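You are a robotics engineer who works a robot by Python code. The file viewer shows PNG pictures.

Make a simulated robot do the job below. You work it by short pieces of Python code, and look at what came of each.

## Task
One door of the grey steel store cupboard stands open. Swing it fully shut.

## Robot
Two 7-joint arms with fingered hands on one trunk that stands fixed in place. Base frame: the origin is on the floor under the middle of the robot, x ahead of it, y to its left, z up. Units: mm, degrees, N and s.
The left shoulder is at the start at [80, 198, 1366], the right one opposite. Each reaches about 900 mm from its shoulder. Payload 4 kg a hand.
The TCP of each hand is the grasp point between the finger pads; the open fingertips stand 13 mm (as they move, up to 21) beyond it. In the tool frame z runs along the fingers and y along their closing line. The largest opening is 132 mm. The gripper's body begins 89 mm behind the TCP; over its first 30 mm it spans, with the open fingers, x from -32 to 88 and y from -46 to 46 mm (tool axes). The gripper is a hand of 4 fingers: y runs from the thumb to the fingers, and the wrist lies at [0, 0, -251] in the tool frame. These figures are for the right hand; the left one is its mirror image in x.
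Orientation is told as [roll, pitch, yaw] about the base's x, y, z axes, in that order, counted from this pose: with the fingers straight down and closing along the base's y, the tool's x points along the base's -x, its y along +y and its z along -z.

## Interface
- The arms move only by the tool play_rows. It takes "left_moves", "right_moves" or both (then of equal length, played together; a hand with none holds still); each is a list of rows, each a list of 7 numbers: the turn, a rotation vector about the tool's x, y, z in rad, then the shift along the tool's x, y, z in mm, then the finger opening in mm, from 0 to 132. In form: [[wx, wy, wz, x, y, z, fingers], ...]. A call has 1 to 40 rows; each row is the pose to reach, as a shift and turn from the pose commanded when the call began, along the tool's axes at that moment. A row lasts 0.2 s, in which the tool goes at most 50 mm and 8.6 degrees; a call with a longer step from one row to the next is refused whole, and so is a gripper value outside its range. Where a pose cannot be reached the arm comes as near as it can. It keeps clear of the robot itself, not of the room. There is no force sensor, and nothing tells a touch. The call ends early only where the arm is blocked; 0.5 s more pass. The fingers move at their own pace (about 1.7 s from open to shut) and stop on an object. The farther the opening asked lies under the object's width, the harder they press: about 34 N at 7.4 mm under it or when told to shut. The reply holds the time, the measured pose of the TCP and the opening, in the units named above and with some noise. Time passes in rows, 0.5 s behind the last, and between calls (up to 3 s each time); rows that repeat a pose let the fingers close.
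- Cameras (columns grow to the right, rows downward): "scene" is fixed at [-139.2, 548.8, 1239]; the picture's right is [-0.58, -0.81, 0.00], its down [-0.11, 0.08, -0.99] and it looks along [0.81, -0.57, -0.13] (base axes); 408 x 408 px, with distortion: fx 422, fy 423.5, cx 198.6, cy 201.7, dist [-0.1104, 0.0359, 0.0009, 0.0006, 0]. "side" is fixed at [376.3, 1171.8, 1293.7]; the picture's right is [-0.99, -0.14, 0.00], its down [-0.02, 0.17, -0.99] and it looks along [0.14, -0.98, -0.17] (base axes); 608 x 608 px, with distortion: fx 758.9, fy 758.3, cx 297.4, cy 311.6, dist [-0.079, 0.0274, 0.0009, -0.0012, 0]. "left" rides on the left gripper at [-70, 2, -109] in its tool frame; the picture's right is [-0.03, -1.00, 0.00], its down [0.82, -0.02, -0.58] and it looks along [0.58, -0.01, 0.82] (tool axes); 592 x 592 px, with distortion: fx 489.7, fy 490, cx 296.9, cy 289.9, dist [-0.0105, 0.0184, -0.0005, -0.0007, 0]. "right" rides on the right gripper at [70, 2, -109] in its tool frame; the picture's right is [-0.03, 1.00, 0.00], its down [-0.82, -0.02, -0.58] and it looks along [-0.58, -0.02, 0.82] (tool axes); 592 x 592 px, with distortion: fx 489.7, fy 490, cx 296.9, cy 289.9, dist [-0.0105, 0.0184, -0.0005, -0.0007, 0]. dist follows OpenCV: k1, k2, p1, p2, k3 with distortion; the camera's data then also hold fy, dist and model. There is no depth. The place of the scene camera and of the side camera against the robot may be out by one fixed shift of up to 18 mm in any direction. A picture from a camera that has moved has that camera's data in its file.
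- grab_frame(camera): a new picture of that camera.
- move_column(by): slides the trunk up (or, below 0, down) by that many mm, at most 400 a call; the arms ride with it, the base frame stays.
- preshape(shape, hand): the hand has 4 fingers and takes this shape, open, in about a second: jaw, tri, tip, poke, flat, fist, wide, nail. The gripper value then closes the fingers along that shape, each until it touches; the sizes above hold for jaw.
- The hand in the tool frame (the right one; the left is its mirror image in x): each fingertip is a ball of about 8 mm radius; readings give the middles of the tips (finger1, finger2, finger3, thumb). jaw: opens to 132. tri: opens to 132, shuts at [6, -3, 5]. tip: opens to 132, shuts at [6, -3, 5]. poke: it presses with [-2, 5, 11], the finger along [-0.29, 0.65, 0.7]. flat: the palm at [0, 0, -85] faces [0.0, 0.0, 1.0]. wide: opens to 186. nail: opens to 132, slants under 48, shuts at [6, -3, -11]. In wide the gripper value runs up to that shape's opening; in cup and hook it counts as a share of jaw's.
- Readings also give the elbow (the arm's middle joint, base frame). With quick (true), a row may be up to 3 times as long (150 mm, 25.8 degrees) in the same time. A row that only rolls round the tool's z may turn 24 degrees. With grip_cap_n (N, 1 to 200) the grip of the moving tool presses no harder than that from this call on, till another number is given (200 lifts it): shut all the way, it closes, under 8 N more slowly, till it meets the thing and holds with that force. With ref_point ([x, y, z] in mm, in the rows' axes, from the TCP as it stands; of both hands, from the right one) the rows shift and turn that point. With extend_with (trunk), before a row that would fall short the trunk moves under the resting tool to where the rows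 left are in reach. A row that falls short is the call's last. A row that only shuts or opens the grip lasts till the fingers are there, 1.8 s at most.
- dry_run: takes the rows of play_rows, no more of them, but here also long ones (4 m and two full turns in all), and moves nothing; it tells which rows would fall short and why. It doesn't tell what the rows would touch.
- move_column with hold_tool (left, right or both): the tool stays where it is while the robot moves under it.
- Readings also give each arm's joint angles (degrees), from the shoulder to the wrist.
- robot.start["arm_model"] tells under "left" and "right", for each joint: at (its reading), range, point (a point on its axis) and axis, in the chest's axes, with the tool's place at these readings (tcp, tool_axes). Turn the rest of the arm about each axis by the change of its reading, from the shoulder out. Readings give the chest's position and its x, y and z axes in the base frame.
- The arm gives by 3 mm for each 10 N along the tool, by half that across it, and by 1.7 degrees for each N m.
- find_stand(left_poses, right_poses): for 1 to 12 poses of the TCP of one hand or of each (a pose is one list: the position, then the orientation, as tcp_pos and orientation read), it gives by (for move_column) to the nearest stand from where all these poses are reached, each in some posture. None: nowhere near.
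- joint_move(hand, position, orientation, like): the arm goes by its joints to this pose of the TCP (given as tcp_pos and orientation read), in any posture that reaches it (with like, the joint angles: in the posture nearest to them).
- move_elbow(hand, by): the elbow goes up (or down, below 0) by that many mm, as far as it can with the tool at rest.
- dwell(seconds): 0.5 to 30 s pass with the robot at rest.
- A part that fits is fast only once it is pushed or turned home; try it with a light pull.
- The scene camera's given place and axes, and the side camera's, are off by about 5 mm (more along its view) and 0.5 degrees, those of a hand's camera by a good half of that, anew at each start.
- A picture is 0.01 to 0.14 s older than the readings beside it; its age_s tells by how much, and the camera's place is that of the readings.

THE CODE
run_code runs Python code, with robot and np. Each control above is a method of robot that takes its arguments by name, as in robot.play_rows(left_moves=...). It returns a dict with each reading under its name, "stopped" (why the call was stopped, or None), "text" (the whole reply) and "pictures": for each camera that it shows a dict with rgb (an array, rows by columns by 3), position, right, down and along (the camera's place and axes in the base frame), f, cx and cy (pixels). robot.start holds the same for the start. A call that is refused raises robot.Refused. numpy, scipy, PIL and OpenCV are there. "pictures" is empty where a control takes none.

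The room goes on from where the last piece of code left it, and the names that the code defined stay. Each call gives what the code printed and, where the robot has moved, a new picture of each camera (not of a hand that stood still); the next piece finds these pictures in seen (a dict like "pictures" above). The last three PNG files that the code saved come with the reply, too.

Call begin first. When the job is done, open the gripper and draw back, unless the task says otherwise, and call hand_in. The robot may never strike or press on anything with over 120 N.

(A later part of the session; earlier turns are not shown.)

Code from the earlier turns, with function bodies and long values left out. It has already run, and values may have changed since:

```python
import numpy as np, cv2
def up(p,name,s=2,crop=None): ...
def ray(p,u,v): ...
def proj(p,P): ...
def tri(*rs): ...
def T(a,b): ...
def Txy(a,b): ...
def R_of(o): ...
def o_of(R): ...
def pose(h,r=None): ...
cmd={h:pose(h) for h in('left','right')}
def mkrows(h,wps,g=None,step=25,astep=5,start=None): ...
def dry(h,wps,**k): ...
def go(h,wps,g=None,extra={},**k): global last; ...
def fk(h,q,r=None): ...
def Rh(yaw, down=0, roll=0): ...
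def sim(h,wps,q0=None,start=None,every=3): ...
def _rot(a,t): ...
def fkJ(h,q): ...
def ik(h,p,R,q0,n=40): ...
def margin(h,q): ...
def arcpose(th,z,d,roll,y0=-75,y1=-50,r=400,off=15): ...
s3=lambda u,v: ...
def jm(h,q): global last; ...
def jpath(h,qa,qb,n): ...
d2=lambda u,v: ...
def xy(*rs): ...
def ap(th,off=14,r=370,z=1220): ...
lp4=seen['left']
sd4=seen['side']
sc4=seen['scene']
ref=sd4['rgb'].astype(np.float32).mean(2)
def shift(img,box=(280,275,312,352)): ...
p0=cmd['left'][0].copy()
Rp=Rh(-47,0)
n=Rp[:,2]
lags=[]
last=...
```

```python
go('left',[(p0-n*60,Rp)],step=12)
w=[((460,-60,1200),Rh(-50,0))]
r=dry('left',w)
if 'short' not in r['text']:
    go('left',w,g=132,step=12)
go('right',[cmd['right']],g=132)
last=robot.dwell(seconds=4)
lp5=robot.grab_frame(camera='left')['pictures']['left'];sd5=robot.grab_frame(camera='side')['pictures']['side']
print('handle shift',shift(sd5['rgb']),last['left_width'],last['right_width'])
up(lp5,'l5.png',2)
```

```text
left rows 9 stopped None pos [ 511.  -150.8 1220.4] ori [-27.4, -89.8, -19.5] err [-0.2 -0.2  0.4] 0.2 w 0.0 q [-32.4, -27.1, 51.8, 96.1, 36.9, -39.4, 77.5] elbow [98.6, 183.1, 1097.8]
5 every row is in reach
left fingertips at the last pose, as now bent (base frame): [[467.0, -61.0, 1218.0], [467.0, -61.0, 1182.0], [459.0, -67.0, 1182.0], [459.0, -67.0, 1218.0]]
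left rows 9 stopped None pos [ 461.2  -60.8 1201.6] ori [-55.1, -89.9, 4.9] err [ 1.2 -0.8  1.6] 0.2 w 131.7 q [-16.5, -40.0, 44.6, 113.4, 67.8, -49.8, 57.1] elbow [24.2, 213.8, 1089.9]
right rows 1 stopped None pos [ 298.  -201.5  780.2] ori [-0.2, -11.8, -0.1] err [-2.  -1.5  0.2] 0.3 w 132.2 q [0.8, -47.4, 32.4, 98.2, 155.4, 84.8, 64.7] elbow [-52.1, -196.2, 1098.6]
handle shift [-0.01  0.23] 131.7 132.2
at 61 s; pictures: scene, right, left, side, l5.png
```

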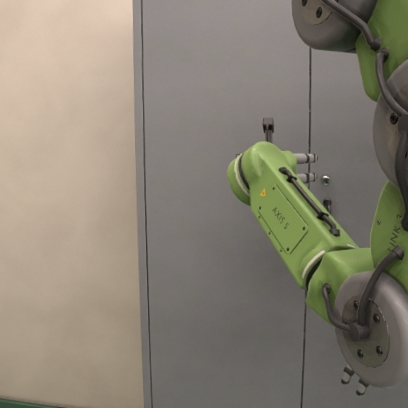

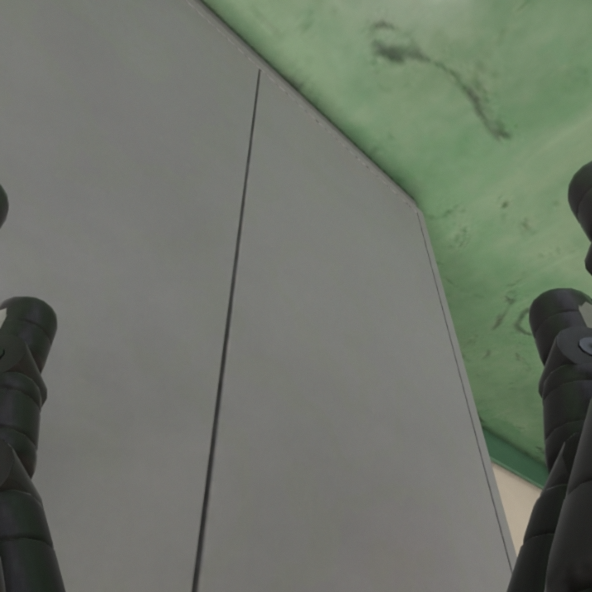

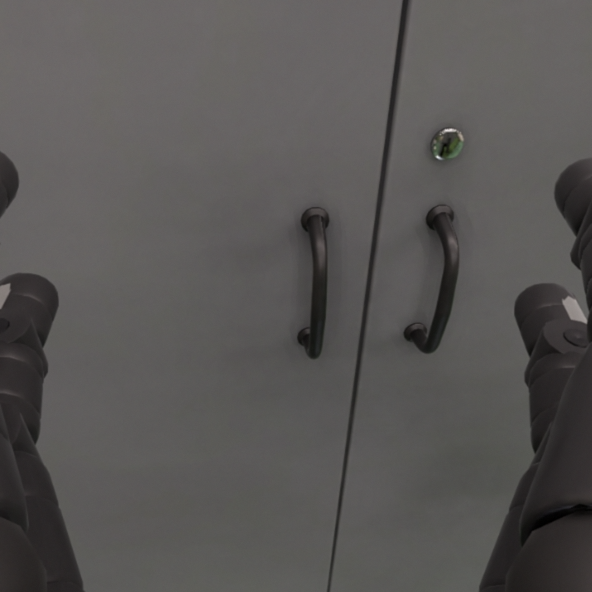

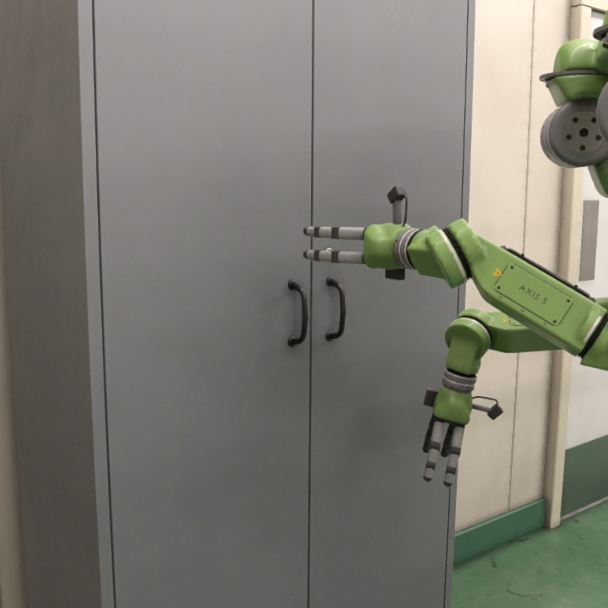

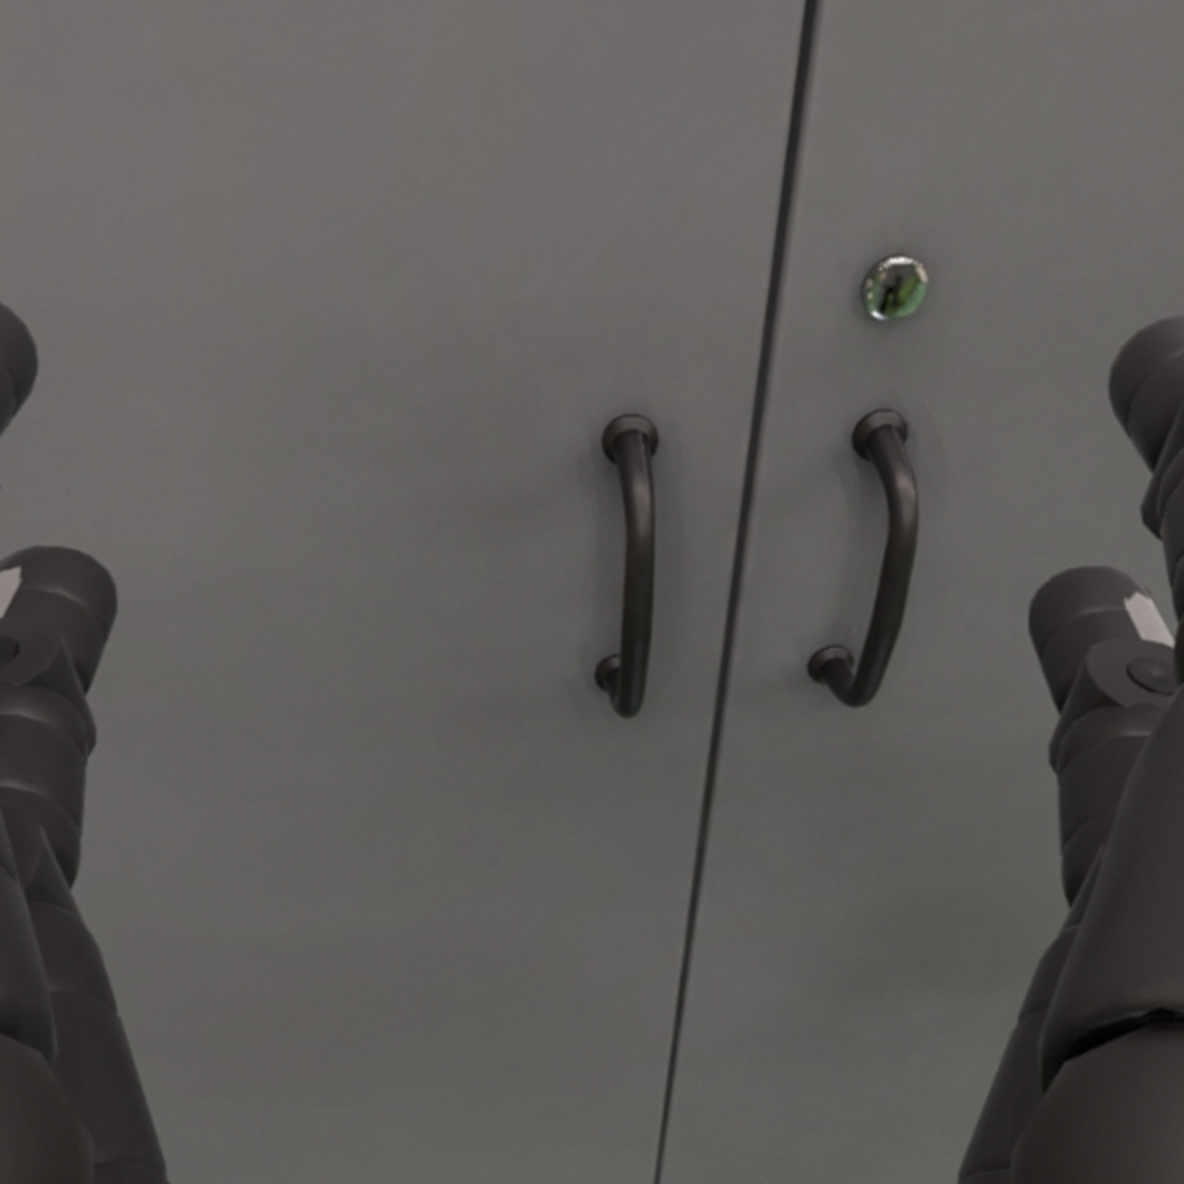

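Request:
hand_in()

```text
Handed in.
```

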